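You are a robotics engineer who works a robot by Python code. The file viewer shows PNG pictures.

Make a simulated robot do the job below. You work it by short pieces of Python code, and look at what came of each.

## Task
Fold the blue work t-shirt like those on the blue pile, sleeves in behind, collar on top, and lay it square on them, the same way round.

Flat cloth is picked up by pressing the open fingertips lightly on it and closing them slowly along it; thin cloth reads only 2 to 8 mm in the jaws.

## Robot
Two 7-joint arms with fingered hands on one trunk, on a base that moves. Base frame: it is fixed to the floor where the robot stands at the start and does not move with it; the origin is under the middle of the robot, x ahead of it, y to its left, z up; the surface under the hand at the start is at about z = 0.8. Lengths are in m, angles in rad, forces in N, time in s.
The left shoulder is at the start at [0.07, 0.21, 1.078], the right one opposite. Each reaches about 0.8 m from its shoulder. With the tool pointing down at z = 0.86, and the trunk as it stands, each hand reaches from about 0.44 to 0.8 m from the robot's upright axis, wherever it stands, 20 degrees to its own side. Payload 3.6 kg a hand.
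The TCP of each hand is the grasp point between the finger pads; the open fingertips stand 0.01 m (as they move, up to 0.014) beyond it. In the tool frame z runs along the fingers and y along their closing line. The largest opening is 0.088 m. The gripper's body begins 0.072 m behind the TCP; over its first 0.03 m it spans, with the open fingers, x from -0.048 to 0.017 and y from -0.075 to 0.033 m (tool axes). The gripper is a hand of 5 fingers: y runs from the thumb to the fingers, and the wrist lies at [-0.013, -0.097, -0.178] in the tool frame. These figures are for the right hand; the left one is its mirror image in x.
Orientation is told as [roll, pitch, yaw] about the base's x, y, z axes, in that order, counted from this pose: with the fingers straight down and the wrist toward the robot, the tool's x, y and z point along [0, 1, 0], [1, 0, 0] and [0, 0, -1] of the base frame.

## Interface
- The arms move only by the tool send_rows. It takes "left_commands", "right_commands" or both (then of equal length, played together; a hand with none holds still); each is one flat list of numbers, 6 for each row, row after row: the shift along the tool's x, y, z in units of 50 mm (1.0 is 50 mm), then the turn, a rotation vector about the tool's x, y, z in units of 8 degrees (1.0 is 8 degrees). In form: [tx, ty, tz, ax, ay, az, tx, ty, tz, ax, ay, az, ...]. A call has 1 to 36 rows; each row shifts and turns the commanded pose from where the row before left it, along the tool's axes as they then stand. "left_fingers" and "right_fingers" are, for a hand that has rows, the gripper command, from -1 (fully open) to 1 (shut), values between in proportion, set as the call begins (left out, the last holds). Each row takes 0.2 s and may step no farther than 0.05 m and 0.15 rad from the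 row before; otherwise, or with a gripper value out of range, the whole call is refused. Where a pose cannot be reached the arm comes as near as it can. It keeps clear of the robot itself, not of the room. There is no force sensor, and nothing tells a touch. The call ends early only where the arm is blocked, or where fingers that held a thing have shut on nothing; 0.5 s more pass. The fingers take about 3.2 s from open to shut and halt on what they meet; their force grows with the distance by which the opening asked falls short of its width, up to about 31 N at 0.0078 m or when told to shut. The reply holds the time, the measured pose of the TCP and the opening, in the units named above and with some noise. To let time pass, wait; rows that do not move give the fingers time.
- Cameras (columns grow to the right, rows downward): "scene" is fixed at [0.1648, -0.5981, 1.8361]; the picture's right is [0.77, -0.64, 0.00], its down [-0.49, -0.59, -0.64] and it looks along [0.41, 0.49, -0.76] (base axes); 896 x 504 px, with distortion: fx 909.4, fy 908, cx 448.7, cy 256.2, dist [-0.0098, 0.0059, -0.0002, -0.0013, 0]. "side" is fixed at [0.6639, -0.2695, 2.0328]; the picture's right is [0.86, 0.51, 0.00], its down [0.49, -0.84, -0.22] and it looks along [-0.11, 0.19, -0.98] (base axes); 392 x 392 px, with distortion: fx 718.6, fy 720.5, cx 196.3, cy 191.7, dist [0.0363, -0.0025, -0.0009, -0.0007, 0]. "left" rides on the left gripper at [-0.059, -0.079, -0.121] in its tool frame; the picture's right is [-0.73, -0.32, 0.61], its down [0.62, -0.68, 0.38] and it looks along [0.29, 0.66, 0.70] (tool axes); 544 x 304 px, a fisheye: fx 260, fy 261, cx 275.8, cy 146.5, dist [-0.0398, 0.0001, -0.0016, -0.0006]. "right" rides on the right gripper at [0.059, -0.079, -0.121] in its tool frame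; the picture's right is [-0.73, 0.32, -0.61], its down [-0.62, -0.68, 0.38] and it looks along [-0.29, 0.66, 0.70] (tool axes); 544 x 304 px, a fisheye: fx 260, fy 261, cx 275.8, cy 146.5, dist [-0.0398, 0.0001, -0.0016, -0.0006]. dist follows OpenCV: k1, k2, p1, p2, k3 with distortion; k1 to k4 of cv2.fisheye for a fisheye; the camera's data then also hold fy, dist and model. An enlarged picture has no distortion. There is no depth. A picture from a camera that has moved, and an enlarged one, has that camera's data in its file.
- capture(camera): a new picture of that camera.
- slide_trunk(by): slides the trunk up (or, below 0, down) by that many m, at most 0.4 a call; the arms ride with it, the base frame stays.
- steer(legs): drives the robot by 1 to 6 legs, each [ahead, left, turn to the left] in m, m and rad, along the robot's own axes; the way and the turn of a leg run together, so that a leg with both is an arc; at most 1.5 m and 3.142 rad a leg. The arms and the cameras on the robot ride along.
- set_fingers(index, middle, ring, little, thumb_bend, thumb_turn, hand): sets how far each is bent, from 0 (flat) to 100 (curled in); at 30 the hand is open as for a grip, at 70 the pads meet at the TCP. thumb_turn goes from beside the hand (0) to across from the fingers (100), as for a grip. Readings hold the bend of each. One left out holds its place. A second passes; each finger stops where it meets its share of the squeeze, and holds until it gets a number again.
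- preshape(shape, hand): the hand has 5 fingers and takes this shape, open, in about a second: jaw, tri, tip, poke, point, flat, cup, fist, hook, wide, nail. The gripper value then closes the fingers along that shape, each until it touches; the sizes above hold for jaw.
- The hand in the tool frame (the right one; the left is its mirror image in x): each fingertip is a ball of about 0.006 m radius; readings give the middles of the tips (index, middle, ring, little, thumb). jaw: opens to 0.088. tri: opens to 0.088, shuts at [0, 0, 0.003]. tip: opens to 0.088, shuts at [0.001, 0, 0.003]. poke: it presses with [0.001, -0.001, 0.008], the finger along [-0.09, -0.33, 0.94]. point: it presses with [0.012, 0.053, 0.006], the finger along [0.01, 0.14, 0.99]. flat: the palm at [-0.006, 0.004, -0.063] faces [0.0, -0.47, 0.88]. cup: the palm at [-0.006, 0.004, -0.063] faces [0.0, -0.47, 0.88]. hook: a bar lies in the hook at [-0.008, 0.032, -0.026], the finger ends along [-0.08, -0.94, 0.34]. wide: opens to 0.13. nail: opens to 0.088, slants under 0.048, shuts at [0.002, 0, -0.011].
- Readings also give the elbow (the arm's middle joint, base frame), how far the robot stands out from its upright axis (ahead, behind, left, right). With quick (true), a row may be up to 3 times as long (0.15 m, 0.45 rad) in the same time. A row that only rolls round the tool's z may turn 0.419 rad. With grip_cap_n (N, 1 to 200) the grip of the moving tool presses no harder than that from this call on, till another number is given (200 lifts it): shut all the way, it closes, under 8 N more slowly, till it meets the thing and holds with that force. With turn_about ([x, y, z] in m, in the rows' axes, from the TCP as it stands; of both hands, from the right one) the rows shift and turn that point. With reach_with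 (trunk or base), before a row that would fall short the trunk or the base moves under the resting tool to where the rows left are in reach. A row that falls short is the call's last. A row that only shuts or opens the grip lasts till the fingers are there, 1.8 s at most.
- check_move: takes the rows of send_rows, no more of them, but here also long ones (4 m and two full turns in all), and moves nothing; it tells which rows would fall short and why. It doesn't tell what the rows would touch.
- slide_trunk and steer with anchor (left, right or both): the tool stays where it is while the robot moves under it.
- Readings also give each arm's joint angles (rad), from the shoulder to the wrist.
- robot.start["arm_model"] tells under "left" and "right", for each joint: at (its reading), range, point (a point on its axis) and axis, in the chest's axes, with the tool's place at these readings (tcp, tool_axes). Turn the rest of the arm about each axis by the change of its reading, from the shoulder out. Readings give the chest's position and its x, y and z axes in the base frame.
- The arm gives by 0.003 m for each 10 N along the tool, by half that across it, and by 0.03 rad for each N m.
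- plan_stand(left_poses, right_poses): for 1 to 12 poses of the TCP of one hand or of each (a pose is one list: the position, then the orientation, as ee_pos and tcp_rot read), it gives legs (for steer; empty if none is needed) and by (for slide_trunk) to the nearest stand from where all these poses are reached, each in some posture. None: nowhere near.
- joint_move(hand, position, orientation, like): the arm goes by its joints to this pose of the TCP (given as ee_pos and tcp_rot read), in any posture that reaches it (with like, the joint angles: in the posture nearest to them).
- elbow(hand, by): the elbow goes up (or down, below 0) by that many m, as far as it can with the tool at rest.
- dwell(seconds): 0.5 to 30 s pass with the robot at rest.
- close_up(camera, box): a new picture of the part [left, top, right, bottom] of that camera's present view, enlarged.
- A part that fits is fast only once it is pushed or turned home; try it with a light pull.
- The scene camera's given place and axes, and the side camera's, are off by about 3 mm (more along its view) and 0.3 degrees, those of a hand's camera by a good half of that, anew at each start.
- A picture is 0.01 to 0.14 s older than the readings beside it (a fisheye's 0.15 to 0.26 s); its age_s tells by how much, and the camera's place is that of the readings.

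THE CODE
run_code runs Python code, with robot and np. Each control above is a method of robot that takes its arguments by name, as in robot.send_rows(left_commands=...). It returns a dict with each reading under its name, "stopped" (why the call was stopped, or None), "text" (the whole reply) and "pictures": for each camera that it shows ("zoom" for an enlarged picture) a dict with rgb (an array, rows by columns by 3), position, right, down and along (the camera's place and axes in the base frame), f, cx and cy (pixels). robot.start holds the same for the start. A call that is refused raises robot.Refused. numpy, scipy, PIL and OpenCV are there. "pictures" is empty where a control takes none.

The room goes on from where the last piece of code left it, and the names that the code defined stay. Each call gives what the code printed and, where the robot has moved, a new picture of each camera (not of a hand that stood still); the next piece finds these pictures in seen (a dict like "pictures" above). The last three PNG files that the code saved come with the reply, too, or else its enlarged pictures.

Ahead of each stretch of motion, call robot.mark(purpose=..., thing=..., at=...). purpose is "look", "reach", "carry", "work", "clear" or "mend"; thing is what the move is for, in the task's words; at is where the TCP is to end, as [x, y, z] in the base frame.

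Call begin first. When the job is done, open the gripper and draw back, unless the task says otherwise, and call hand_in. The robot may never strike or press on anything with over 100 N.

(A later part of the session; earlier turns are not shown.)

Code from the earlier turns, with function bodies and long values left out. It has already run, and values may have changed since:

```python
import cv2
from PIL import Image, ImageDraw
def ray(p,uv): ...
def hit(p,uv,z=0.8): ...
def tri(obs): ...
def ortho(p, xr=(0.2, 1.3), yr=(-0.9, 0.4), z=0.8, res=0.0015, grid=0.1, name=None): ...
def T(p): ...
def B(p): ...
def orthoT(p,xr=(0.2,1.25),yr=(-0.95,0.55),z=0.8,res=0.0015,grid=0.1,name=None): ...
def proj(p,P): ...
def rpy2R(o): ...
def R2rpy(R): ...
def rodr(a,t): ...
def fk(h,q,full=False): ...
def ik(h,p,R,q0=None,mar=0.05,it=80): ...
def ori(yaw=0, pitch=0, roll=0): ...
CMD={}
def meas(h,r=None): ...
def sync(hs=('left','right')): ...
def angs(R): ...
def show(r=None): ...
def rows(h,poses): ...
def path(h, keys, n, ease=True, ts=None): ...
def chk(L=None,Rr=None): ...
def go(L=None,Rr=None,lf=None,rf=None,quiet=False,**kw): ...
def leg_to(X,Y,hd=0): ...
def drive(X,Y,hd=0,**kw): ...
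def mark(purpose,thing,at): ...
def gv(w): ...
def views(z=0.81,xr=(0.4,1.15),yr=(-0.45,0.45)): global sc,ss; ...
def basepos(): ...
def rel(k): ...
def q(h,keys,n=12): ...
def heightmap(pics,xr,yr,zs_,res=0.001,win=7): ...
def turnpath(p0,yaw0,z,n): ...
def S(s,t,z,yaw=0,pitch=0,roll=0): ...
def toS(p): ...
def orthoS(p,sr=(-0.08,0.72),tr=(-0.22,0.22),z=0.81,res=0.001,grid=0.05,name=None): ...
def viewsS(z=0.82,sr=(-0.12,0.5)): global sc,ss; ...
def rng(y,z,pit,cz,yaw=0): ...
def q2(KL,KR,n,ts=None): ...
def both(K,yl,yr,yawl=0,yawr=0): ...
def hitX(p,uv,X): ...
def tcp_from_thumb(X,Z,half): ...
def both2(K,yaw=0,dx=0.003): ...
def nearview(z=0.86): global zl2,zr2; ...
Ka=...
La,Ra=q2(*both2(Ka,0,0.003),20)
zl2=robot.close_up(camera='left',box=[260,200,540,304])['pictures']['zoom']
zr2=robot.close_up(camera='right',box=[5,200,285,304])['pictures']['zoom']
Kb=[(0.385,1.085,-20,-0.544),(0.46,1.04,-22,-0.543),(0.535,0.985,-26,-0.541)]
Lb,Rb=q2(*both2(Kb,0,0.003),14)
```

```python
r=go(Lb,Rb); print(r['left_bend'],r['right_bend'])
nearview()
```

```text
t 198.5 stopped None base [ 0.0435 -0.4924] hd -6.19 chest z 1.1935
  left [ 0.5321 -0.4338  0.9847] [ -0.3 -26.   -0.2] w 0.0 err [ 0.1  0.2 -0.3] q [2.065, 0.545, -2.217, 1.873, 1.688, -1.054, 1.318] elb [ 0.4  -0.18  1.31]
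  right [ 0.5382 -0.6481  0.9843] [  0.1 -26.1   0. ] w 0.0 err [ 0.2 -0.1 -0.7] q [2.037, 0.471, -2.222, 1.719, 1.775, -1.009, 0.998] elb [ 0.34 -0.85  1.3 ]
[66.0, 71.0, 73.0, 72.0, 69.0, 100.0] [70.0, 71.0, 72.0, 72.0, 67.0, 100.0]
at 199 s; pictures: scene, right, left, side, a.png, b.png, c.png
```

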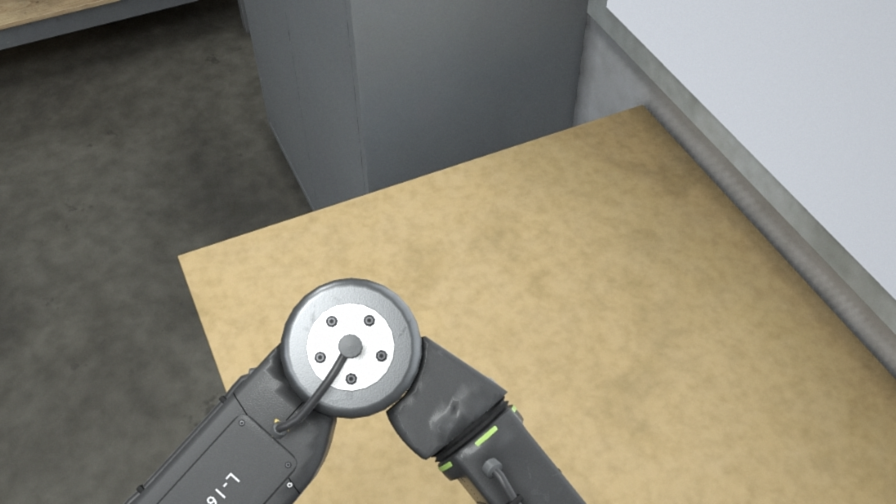

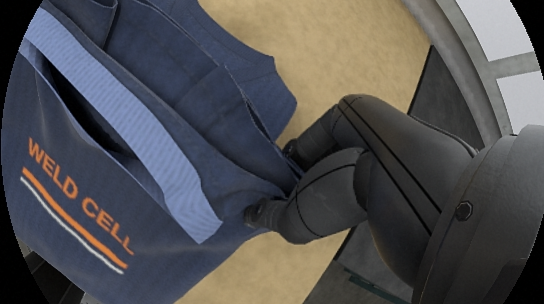

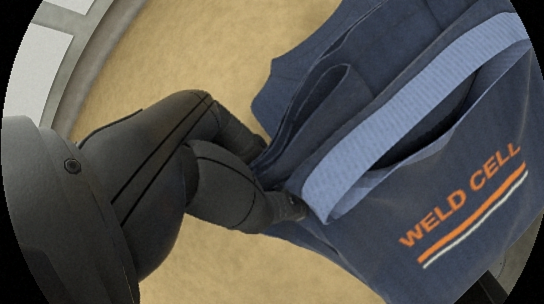

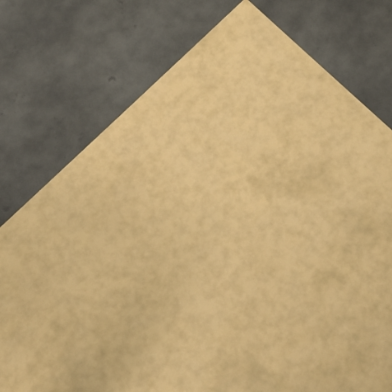

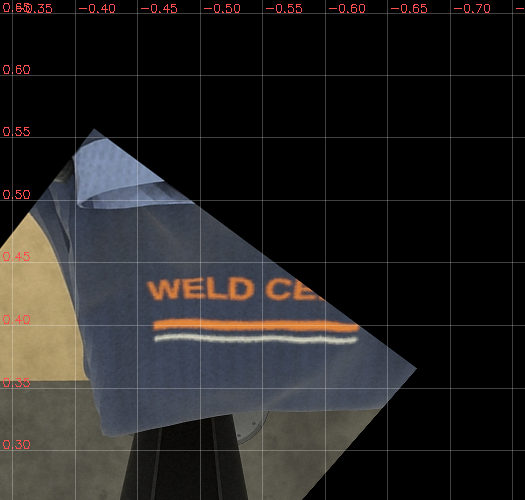

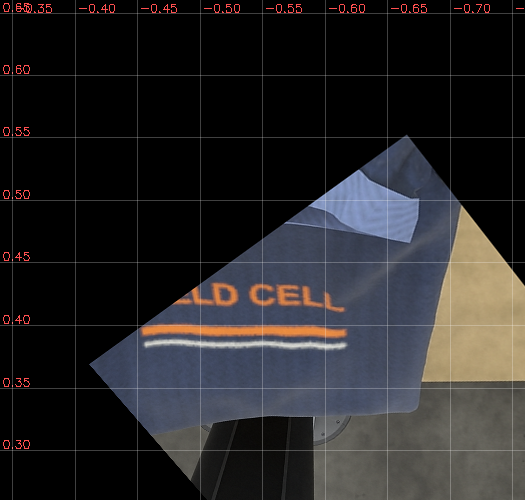

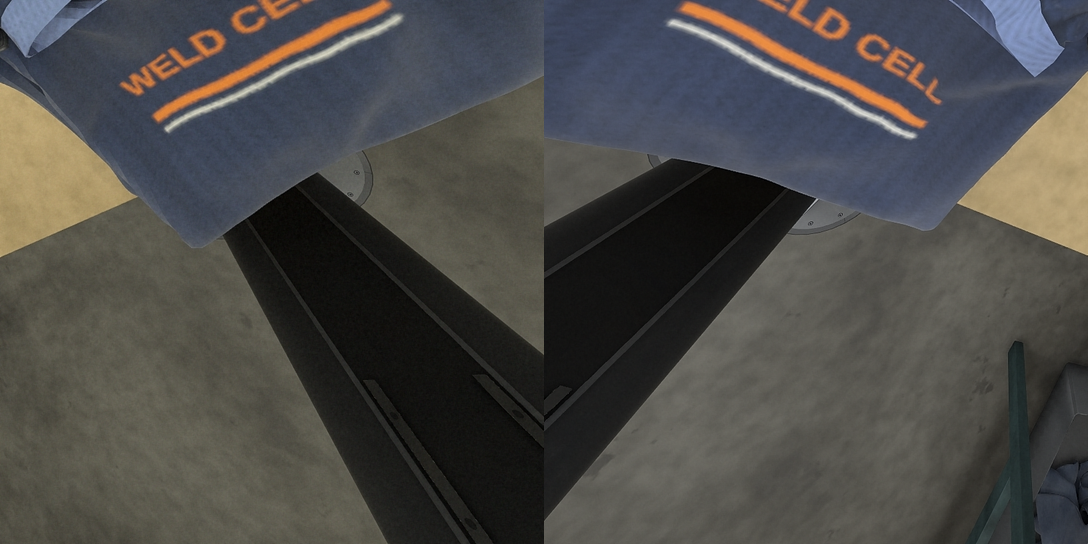

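```python
Lb,Rb=q2(*both2([(0.568,0.965,-29,-0.540),(0.597,0.935,-32,-0.539)],0,0.001),8)
r=go(Lb,Rb)
nearview()
```

```text
every row is in reach
t 200.7 stopped None base [ 0.0435 -0.4924] hd -6.19 chest z 1.1949
  left [ 0.5964 -0.4321  0.9345] [  0.3 -32.    0.2] w 0.0 err [ 0.4 -0.1 -0.5] q [1.841, 0.435, -2.185, 1.452, 1.819, -1.077, 1.018] elb [ 0.43 -0.21  1.26]
  right [ 0.5984 -0.646   0.9345] [  0.1 -32.    0. ] w 0.0 err [ 0.4  0.  -0.5] q [1.791, 0.309, -2.161, 1.255, 1.897, -1.093, 0.717] elb [ 0.38 -0.81  1.25]
at 201 s; pictures: scene, right, left, side, a.png, b.png, c.png
```

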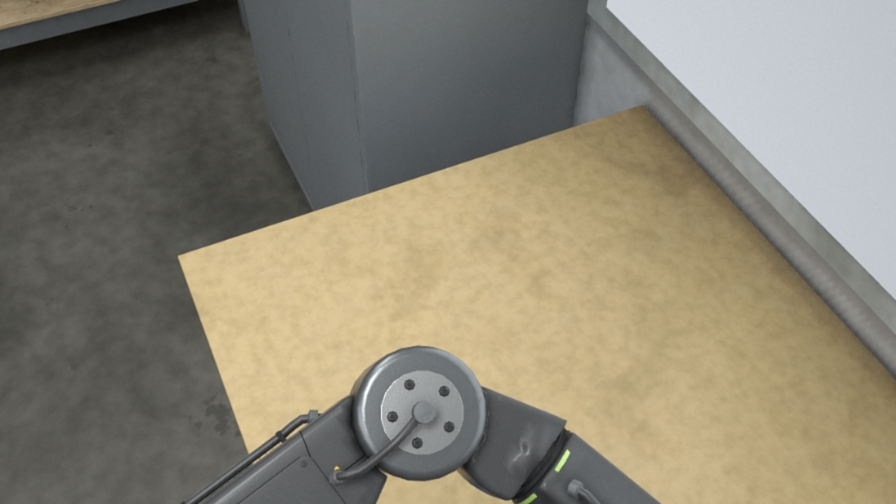

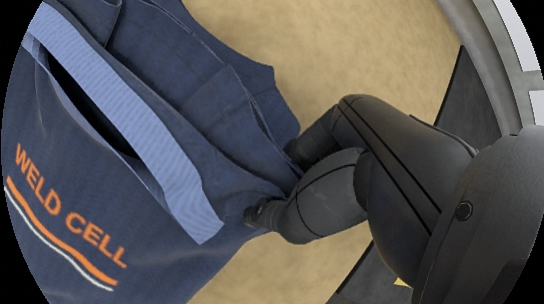

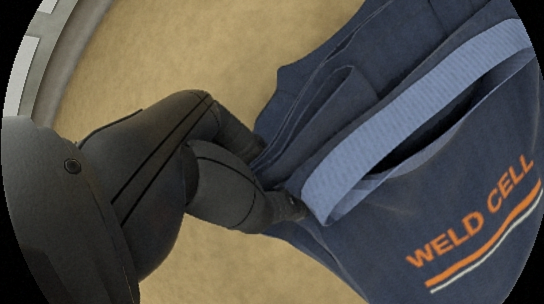

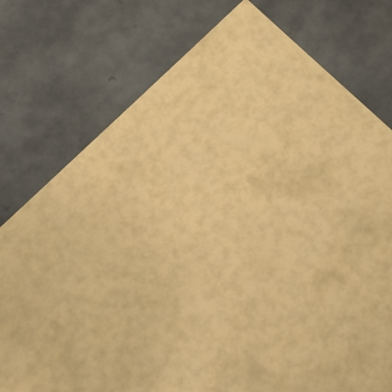

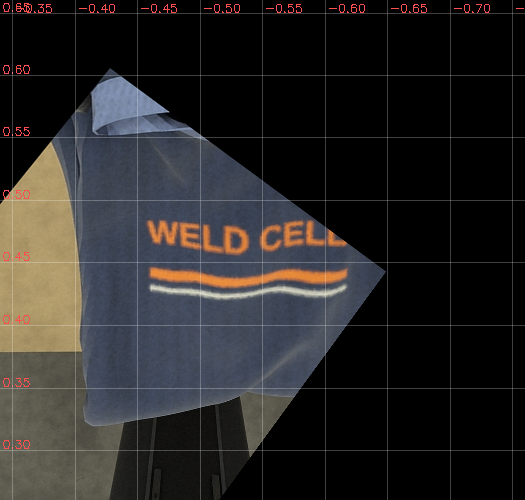

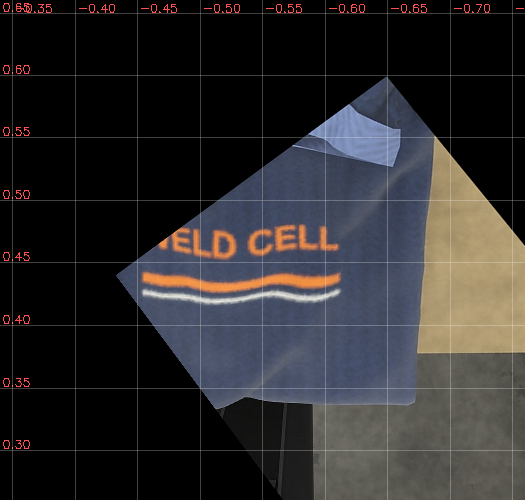

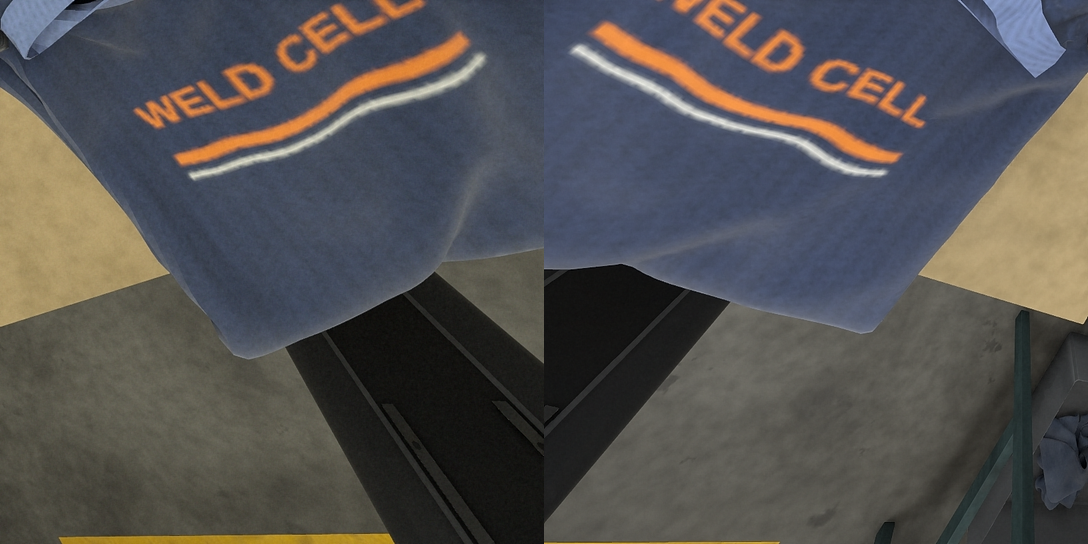

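```python
for k,o in dict(kink=[(zl2,(440,268)),(zr2,(81,264))],barL=[(zl2,(177,160)),(zr2,(48,30))],barR=[(zl2,(467,37)),(zr2,(357,159))],wL=[(zl2,(190,177)),(zr2,(28,49))],wR=[(zl2,(485,57)),(zr2,(342,174))]).items():
    X,e=tri(o); print(k,T(X).round(4),np.round(e,4))
for z in (0.86,0.875,0.89): print(z,T(hit(zl2,(247,358),z)[0]).round(3),T(hit(zr2,(326,333),z)[0]).round(3))
zl3=robot.close_up(camera='left',box=[240,0,440,190])['pictures']['zoom']
zr3=robot.close_up(camera='right',box=[120,0,320,200])['pictures']['zoom']
```

```text
kink [ 0.3377 -0.5357  0.8549] [0.0005 0.0005]
barL [ 0.4484 -0.4615  0.8725] [0.0023 0.0023]
barR [ 0.4471 -0.6124  0.87  ] [0.001 0.001]
wL [ 0.4359 -0.4609  0.8708] [0.0017 0.0017]
wR [ 0.4362 -0.611   0.8702] [0.001 0.001]
0.86 [ 0.32  -0.414  0.86 ] [ 0.337 -0.671  0.86 ]
0.875 [ 0.339 -0.419  0.875] [ 0.355 -0.665  0.875]
0.89 [ 0.358 -0.424  0.89 ] [ 0.373 -0.66   0.89 ]
at 201 s; pictures: 304_zoom.png, 305_zoom.png
```

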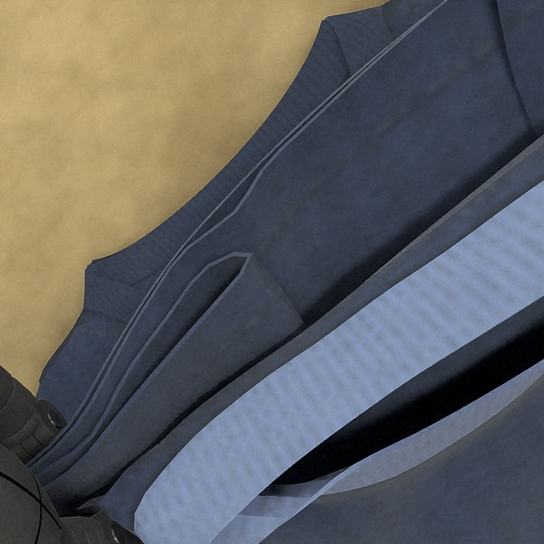

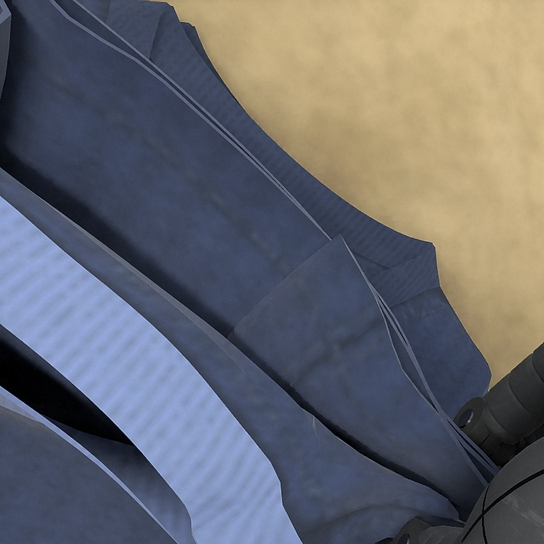

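```python
Lb,Rb=q2(*both2([(0.622,0.915,-34,-0.540),(0.638,0.888,-36,-0.540)],0,0.001),8)
r=go(Lb,Rb)
nearview(0.865)
```

```text
every row is in reach
t 203.2 stopped None base [ 0.0435 -0.4924] hd -6.19 chest z 1.1949
  left [ 0.6373 -0.4324  0.8872] [ -0.2 -36.   -0.2] w 0.0 err [ 0.3  0.6 -0.8] q [1.639, 0.312, -2.121, 1.056, 1.895, -1.134, 0.766] elb [ 0.44 -0.25  1.2 ]
  right [ 0.64   -0.6467  0.8873] [  0.1 -36.   -0.1] w 0.0 err [ 1.   0.3 -0.7] q [1.56, 0.11, -2.089, 0.717, 1.96, -1.211, 0.431] elb [ 0.4  -0.75  1.18]
at 203 s; pictures: scene, right, left, side, a.png, b.png, c.png
```

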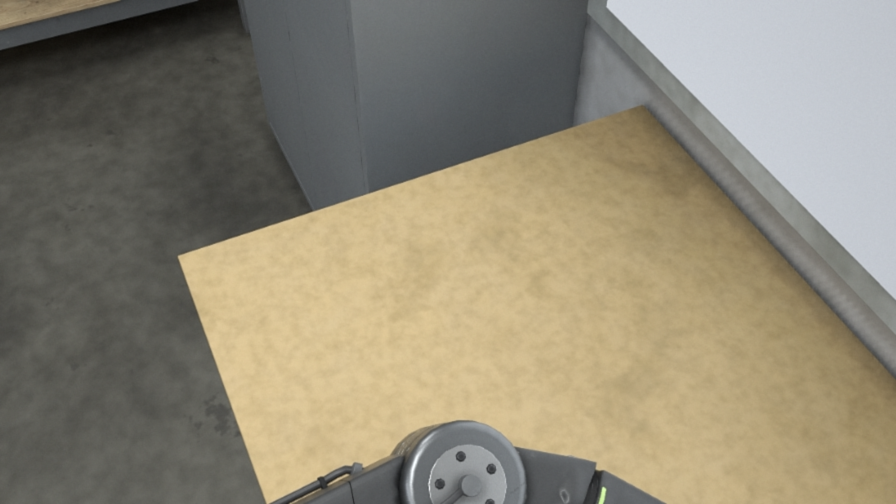

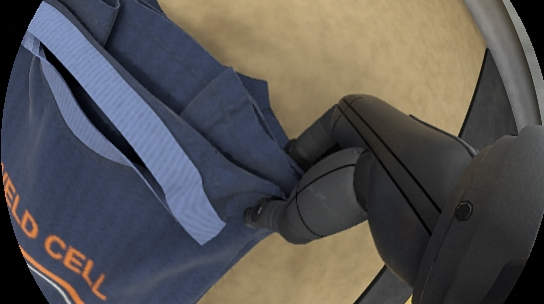

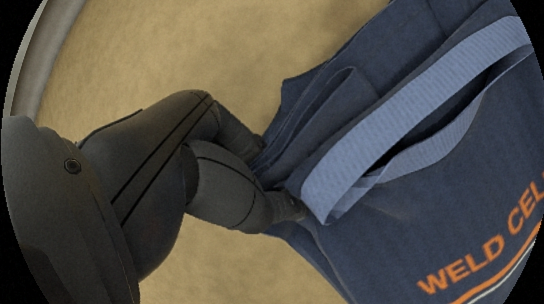

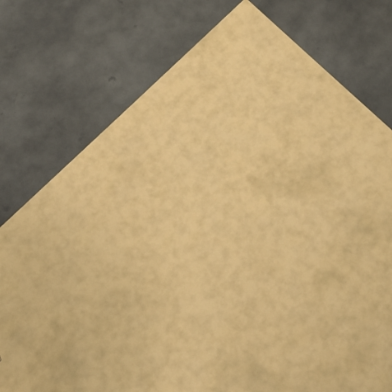

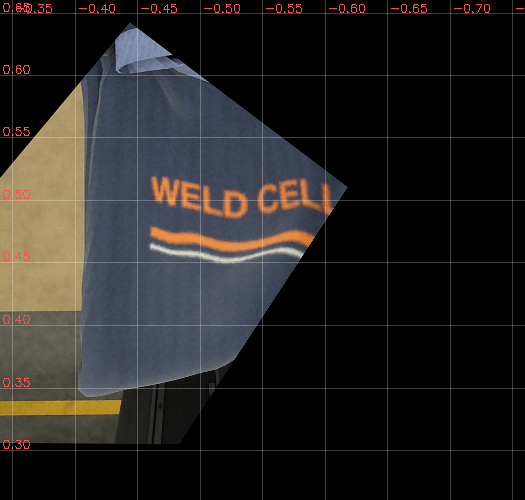

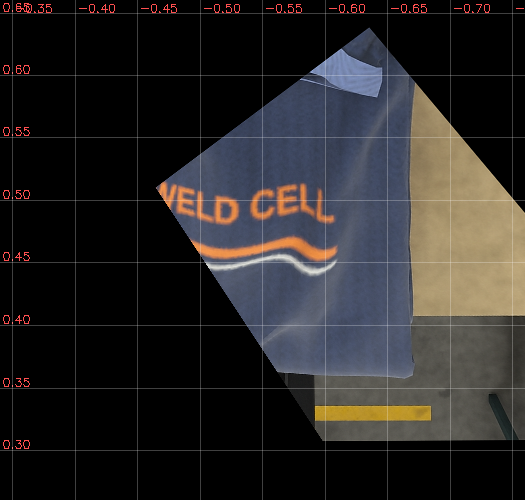

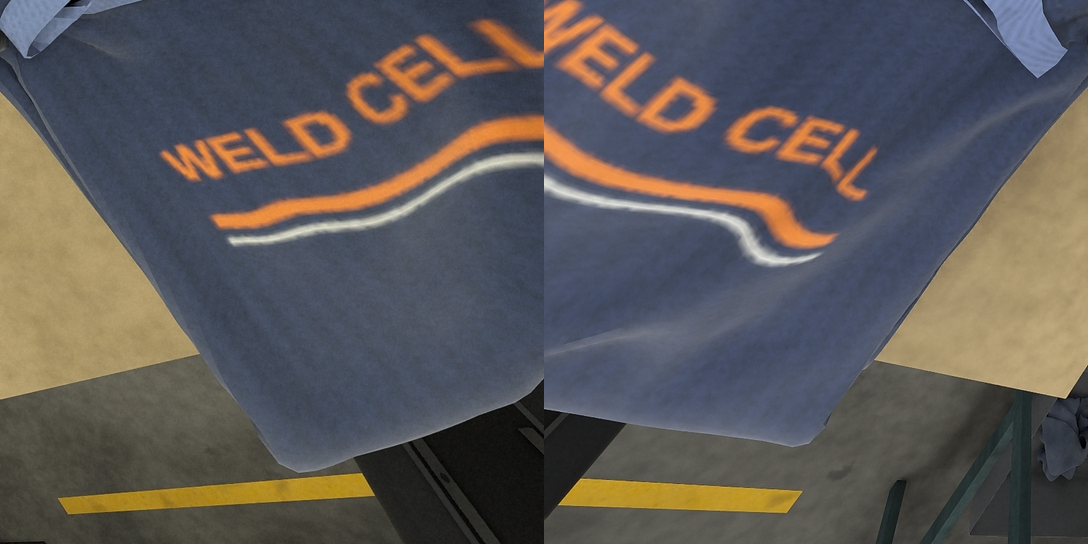

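```python
L1,R1=q2(*both2([(0.641,0.872,-35,-0.540)],0,0.001),3)
r=go(L1,R1,quiet=True)
KL=[[0.652,-0.434,0.872,0,-27,0],[0.69,-0.44,0.868,0,-10,0],[0.735,-0.447,0.866,0,3,0]]
KR=[[0.654,-0.646,0.872,0,-27,0],[0.692,-0.64,0.868,0,-10,0],[0.737,-0.633,0.866,0,3,0]]
L,Rr=q2(KL,KR,14,ts=[0.33,0.68,1])
L=[CMD['left']]*2+L; Rr=[CMD['right']]*2+Rr
c=chk(L,Rr)
if 'every row' in c['text']:
    mark('clear','folded blue work t-shirt',[0.735,-0.447,0.866])
    r=go(L,Rr,lf=gv(0.034),rf=gv(0.034))
    zl2=robot.close_up(camera='left',box=[260,60,540,304])['pictures']['zoom']
    zr2=robot.close_up(camera='right',box=[5,60,285,304])['pictures']['zoom']
```

```text
every row is in reach
every row is in reach
every row is in reach
left fingertips at the last pose, as now bent (base frame): [[0.601, -0.627, 0.862], [0.602, -0.613, 0.861], [0.598, -0.597, 0.866], [0.605, -0.586, 0.875], [0.585, -0.62, 0.861]]
right fingertips at the last pose, as now bent (base frame): [[0.554, -0.796, 0.862], [0.551, -0.81, 0.862], [0.545, -0.823, 0.865], [0.541, -0.835, 0.875], [0.539, -0.797, 0.861]]
t 209.6 stopped None base [ 0.0435 -0.4924] hd -6.19 chest z 1.1948
  left [ 0.7357 -0.4471  0.8652] [-0.2  2.9 -0.1] w 0.0342 err [ 0.7 -0.1 -0.8] q [1.581, 0.311, -2.162, 1.173, 0.998, -0.742, 1.445] elb [ 0.44 -0.25  1.18]
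  right [ 0.7372 -0.6335  0.8648] [-0.2  2.8 -0. ] w 0.0342 err [ 0.2 -0.5 -1.2] q [1.492, 0.188, -2.049, 0.935, 1.15, -0.635, 1.049] elb [ 0.39 -0.77  1.16]
at 210 s; pictures: scene, right, left, side, 316_zoom.png, 317_zoom.png
```

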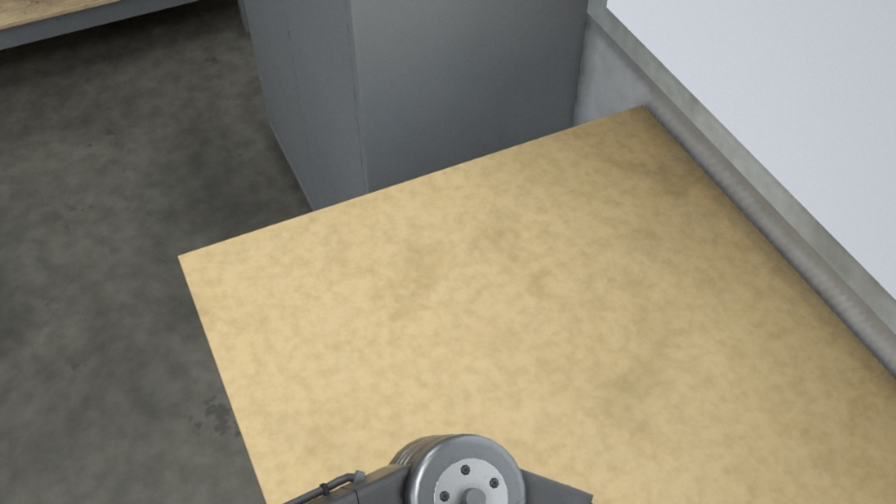

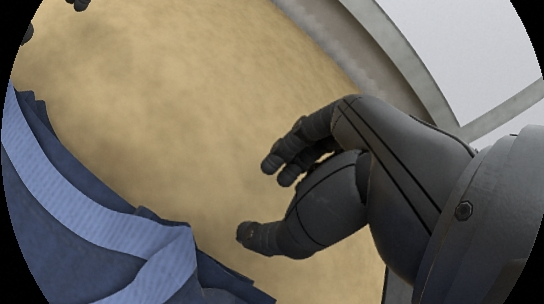

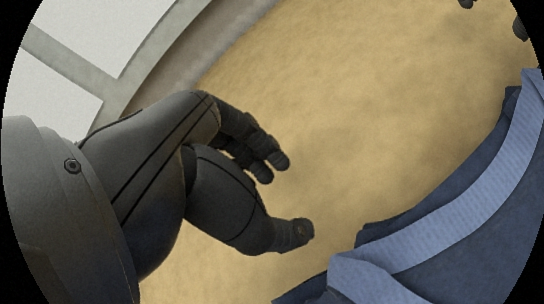

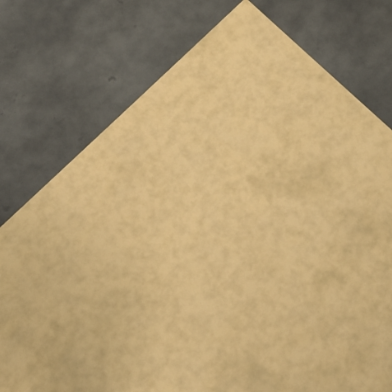

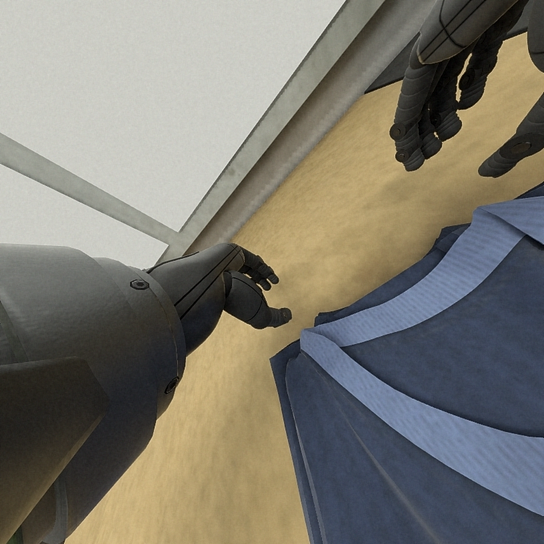

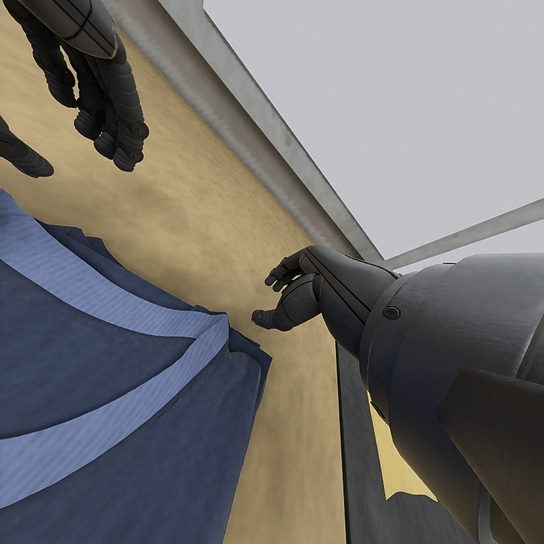

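```python
KL=[[0.725,-0.44,0.92,0,2,0],[0.60,-0.39,1.03,0,-2,0],[0.48,-0.36,1.09,0,-5,0]]
KR=[[0.727,-0.64,0.92,0,2,0],[0.60,-0.70,1.03,0,-2,0],[0.48,-0.73,1.09,0,-5,0]]
L,Rr=q2(KL,KR,14)
mark('clear','folded blue work t-shirt',[0.48,-0.36,1.09])
r=go(L,Rr,lf=-1,rf=-1)
zl2=robot.close_up(camera='left',box=[320,40,540,260])['pictures']['zoom']
zr2=robot.close_up(camera='right',box=[5,40,225,260])['pictures']['zoom']
```

```text
every row is in reach
t 213.9 stopped None base [ 0.0435 -0.4924] hd -6.19 chest z 1.1944
  left [ 0.4803 -0.3602  1.0891] [-0.1 -5.  -0.2] w 0.0815 err [ 0.3 -0.2 -0.9] q [2.398, 0.949, -2.155, 2.384, 1.403, -1.264, 1.515] elb [ 0.31 -0.07  1.33]
  right [ 0.4802 -0.7305  1.0893] [-0.2 -5.1  0.1] w 0.0818 err [ 0.2 -0.5 -0.7] q [2.201, 1.033, -1.995, 2.229, 1.395, -1.21, 1.121] elb [ 0.22 -0.97  1.29]
at 215 s; pictures: scene, right, left, side, 321_zoom.png, 322_zoom.png
```

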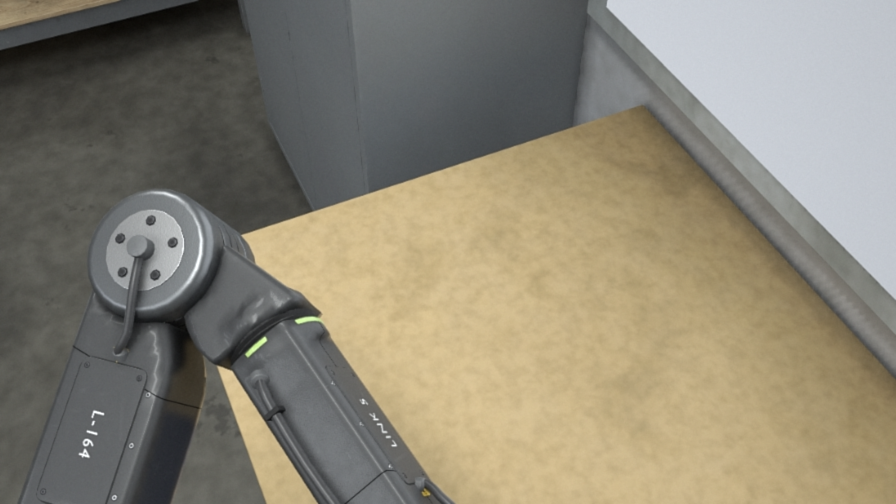

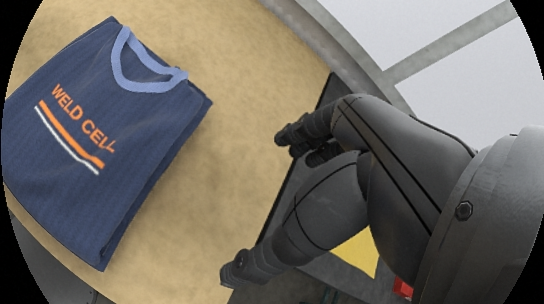

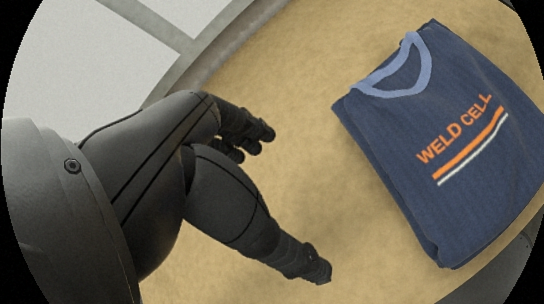

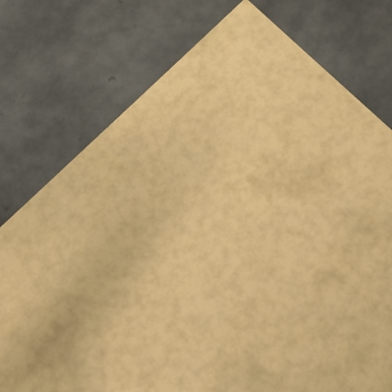

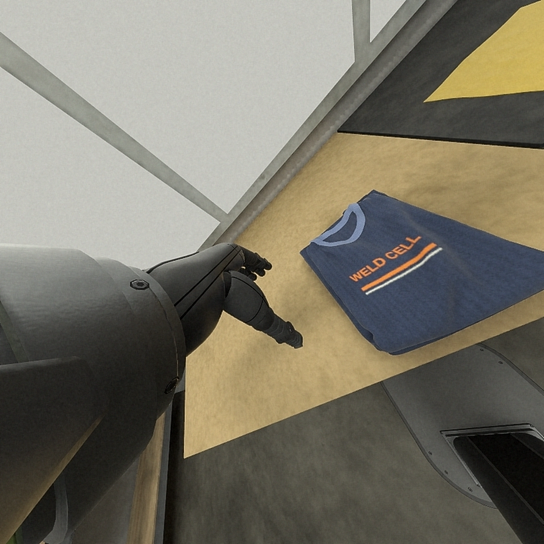

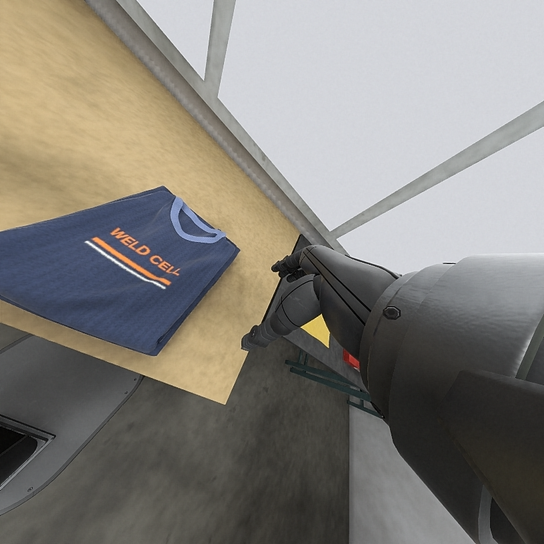

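```python
zl3=robot.close_up(camera='left',box=[345,50,520,240])['pictures']['zoom']
zr3=robot.close_up(camera='right',box=[25,50,200,240])['pictures']['zoom']
res=0.0008; xr=(0.30,0.76); yr=(-0.74,-0.34)
ims=[]
for p in (zl3,zr3):
    orthoT(p,xr=xr,yr=yr,z=0.858,res=res,grid=0.05,name='t.png'); im=np.array(Image.open('t.png'))
    pile=np.array([[0.351,-0.412],[0.356,-0.684],[0.68,-0.676],[0.673,-0.402]])
    pp=np.c_[(yr[1]-pile[:,1])/res,(xr[1]-pile[:,0])/res].astype(np.int32); cv2.polylines(im,[pp],True,(0,255,0),1)
    for t in ([0.70,-0.464],[0.707,-0.612]): cv2.circle(im,(int((yr[1]-t[1])/res),int((xr[1]-t[0])/res)),3,(0,255,0),1)
    ims.append(im)
Image.fromarray(np.concatenate(ims,1)).save('a.png')
Image.fromarray(np.concatenate([zl3['rgb'],zr3['rgb']],1)).save('b.png')
import os; os.remove('t.png')
Hh,Sc=heightmap([zl3,zr3],(0.35,0.70),(-0.68,-0.40),np.arange(0.83,0.91,0.002),res=0.001,win=8)
print(np.where(Sc>0.35,(Hh-0.8)*1000,-1)[10::30,10::26].round().astype(int))
```

```text
[[ -1  -1  36  -1  -1  -1  -1  -1  -1  -1  -1]
 [ -1  -1  74  64  74  -1  -1  64  -1  -1  -1]
 [ -1  -1  70  66  68  48  60  60  60  -1 110]
 [106  66  -1  74  70  -1  56  60  -1 110 102]
 [ 34  52  46  36  76  -1  -1  62  34  84  36]
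 [ 32  -1  66 108  90  -1  92  94 100  84  54]
 [ 62  32  68  -1  76 108  -1  48  -1  -1  56]
 [ 36  -1  -1 106  -1  -1  -1  38  -1  -1  -1]
 [ -1  -1  -1 110 110  -1  30  36  -1  -1  -1]
 [ -1  -1  -1  34  32 102  40  -1  -1  -1  -1]
 [ -1  -1  -1  -1  -1  -1  -1  -1  -1  -1  -1]
 [ -1  -1  -1  -1  -1  -1  -1  -1  -1  -1  -1]]
at 218 s; pictures: a.png, b.png
```

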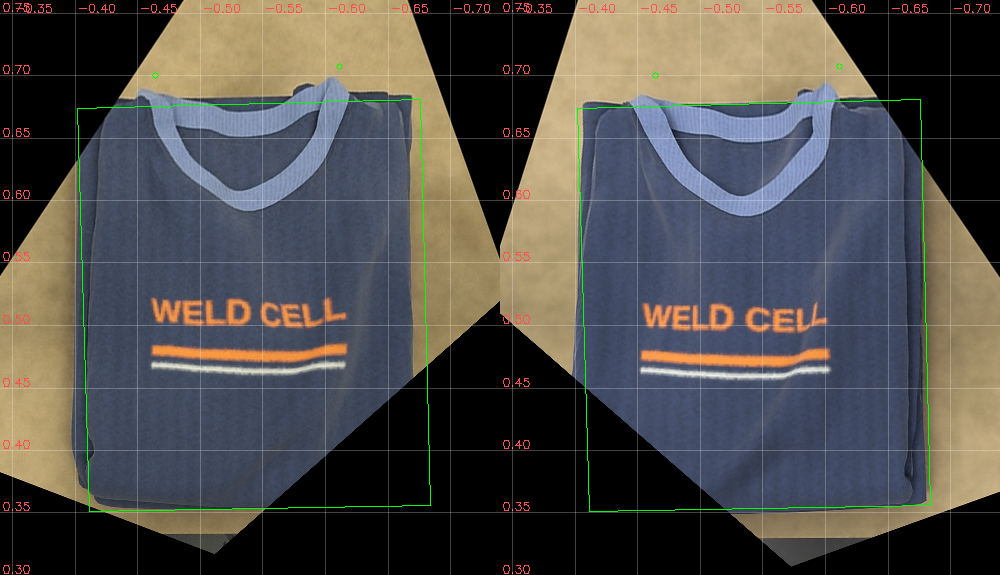

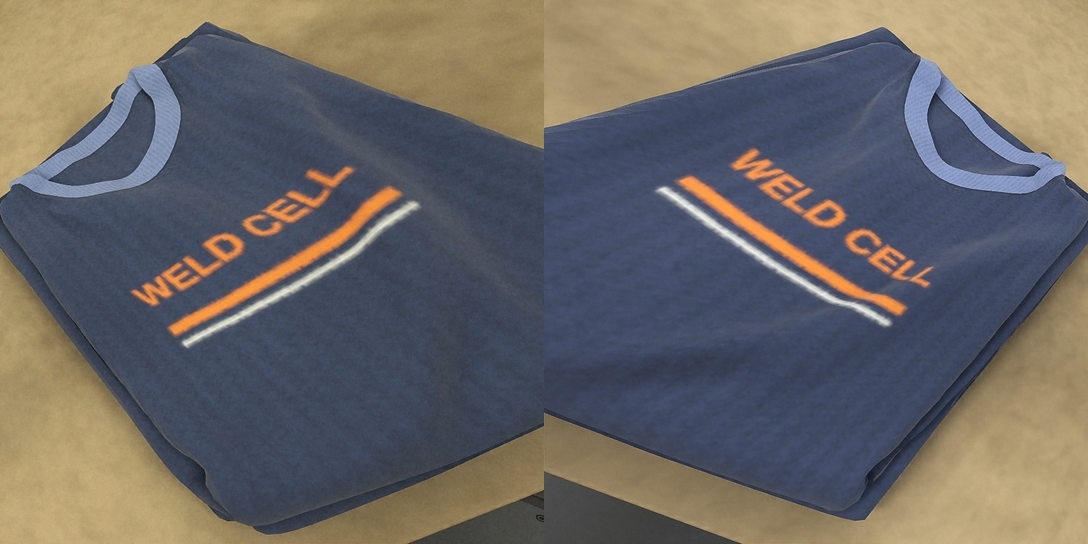

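Request:
hand_in()

```text
Handed in.
```

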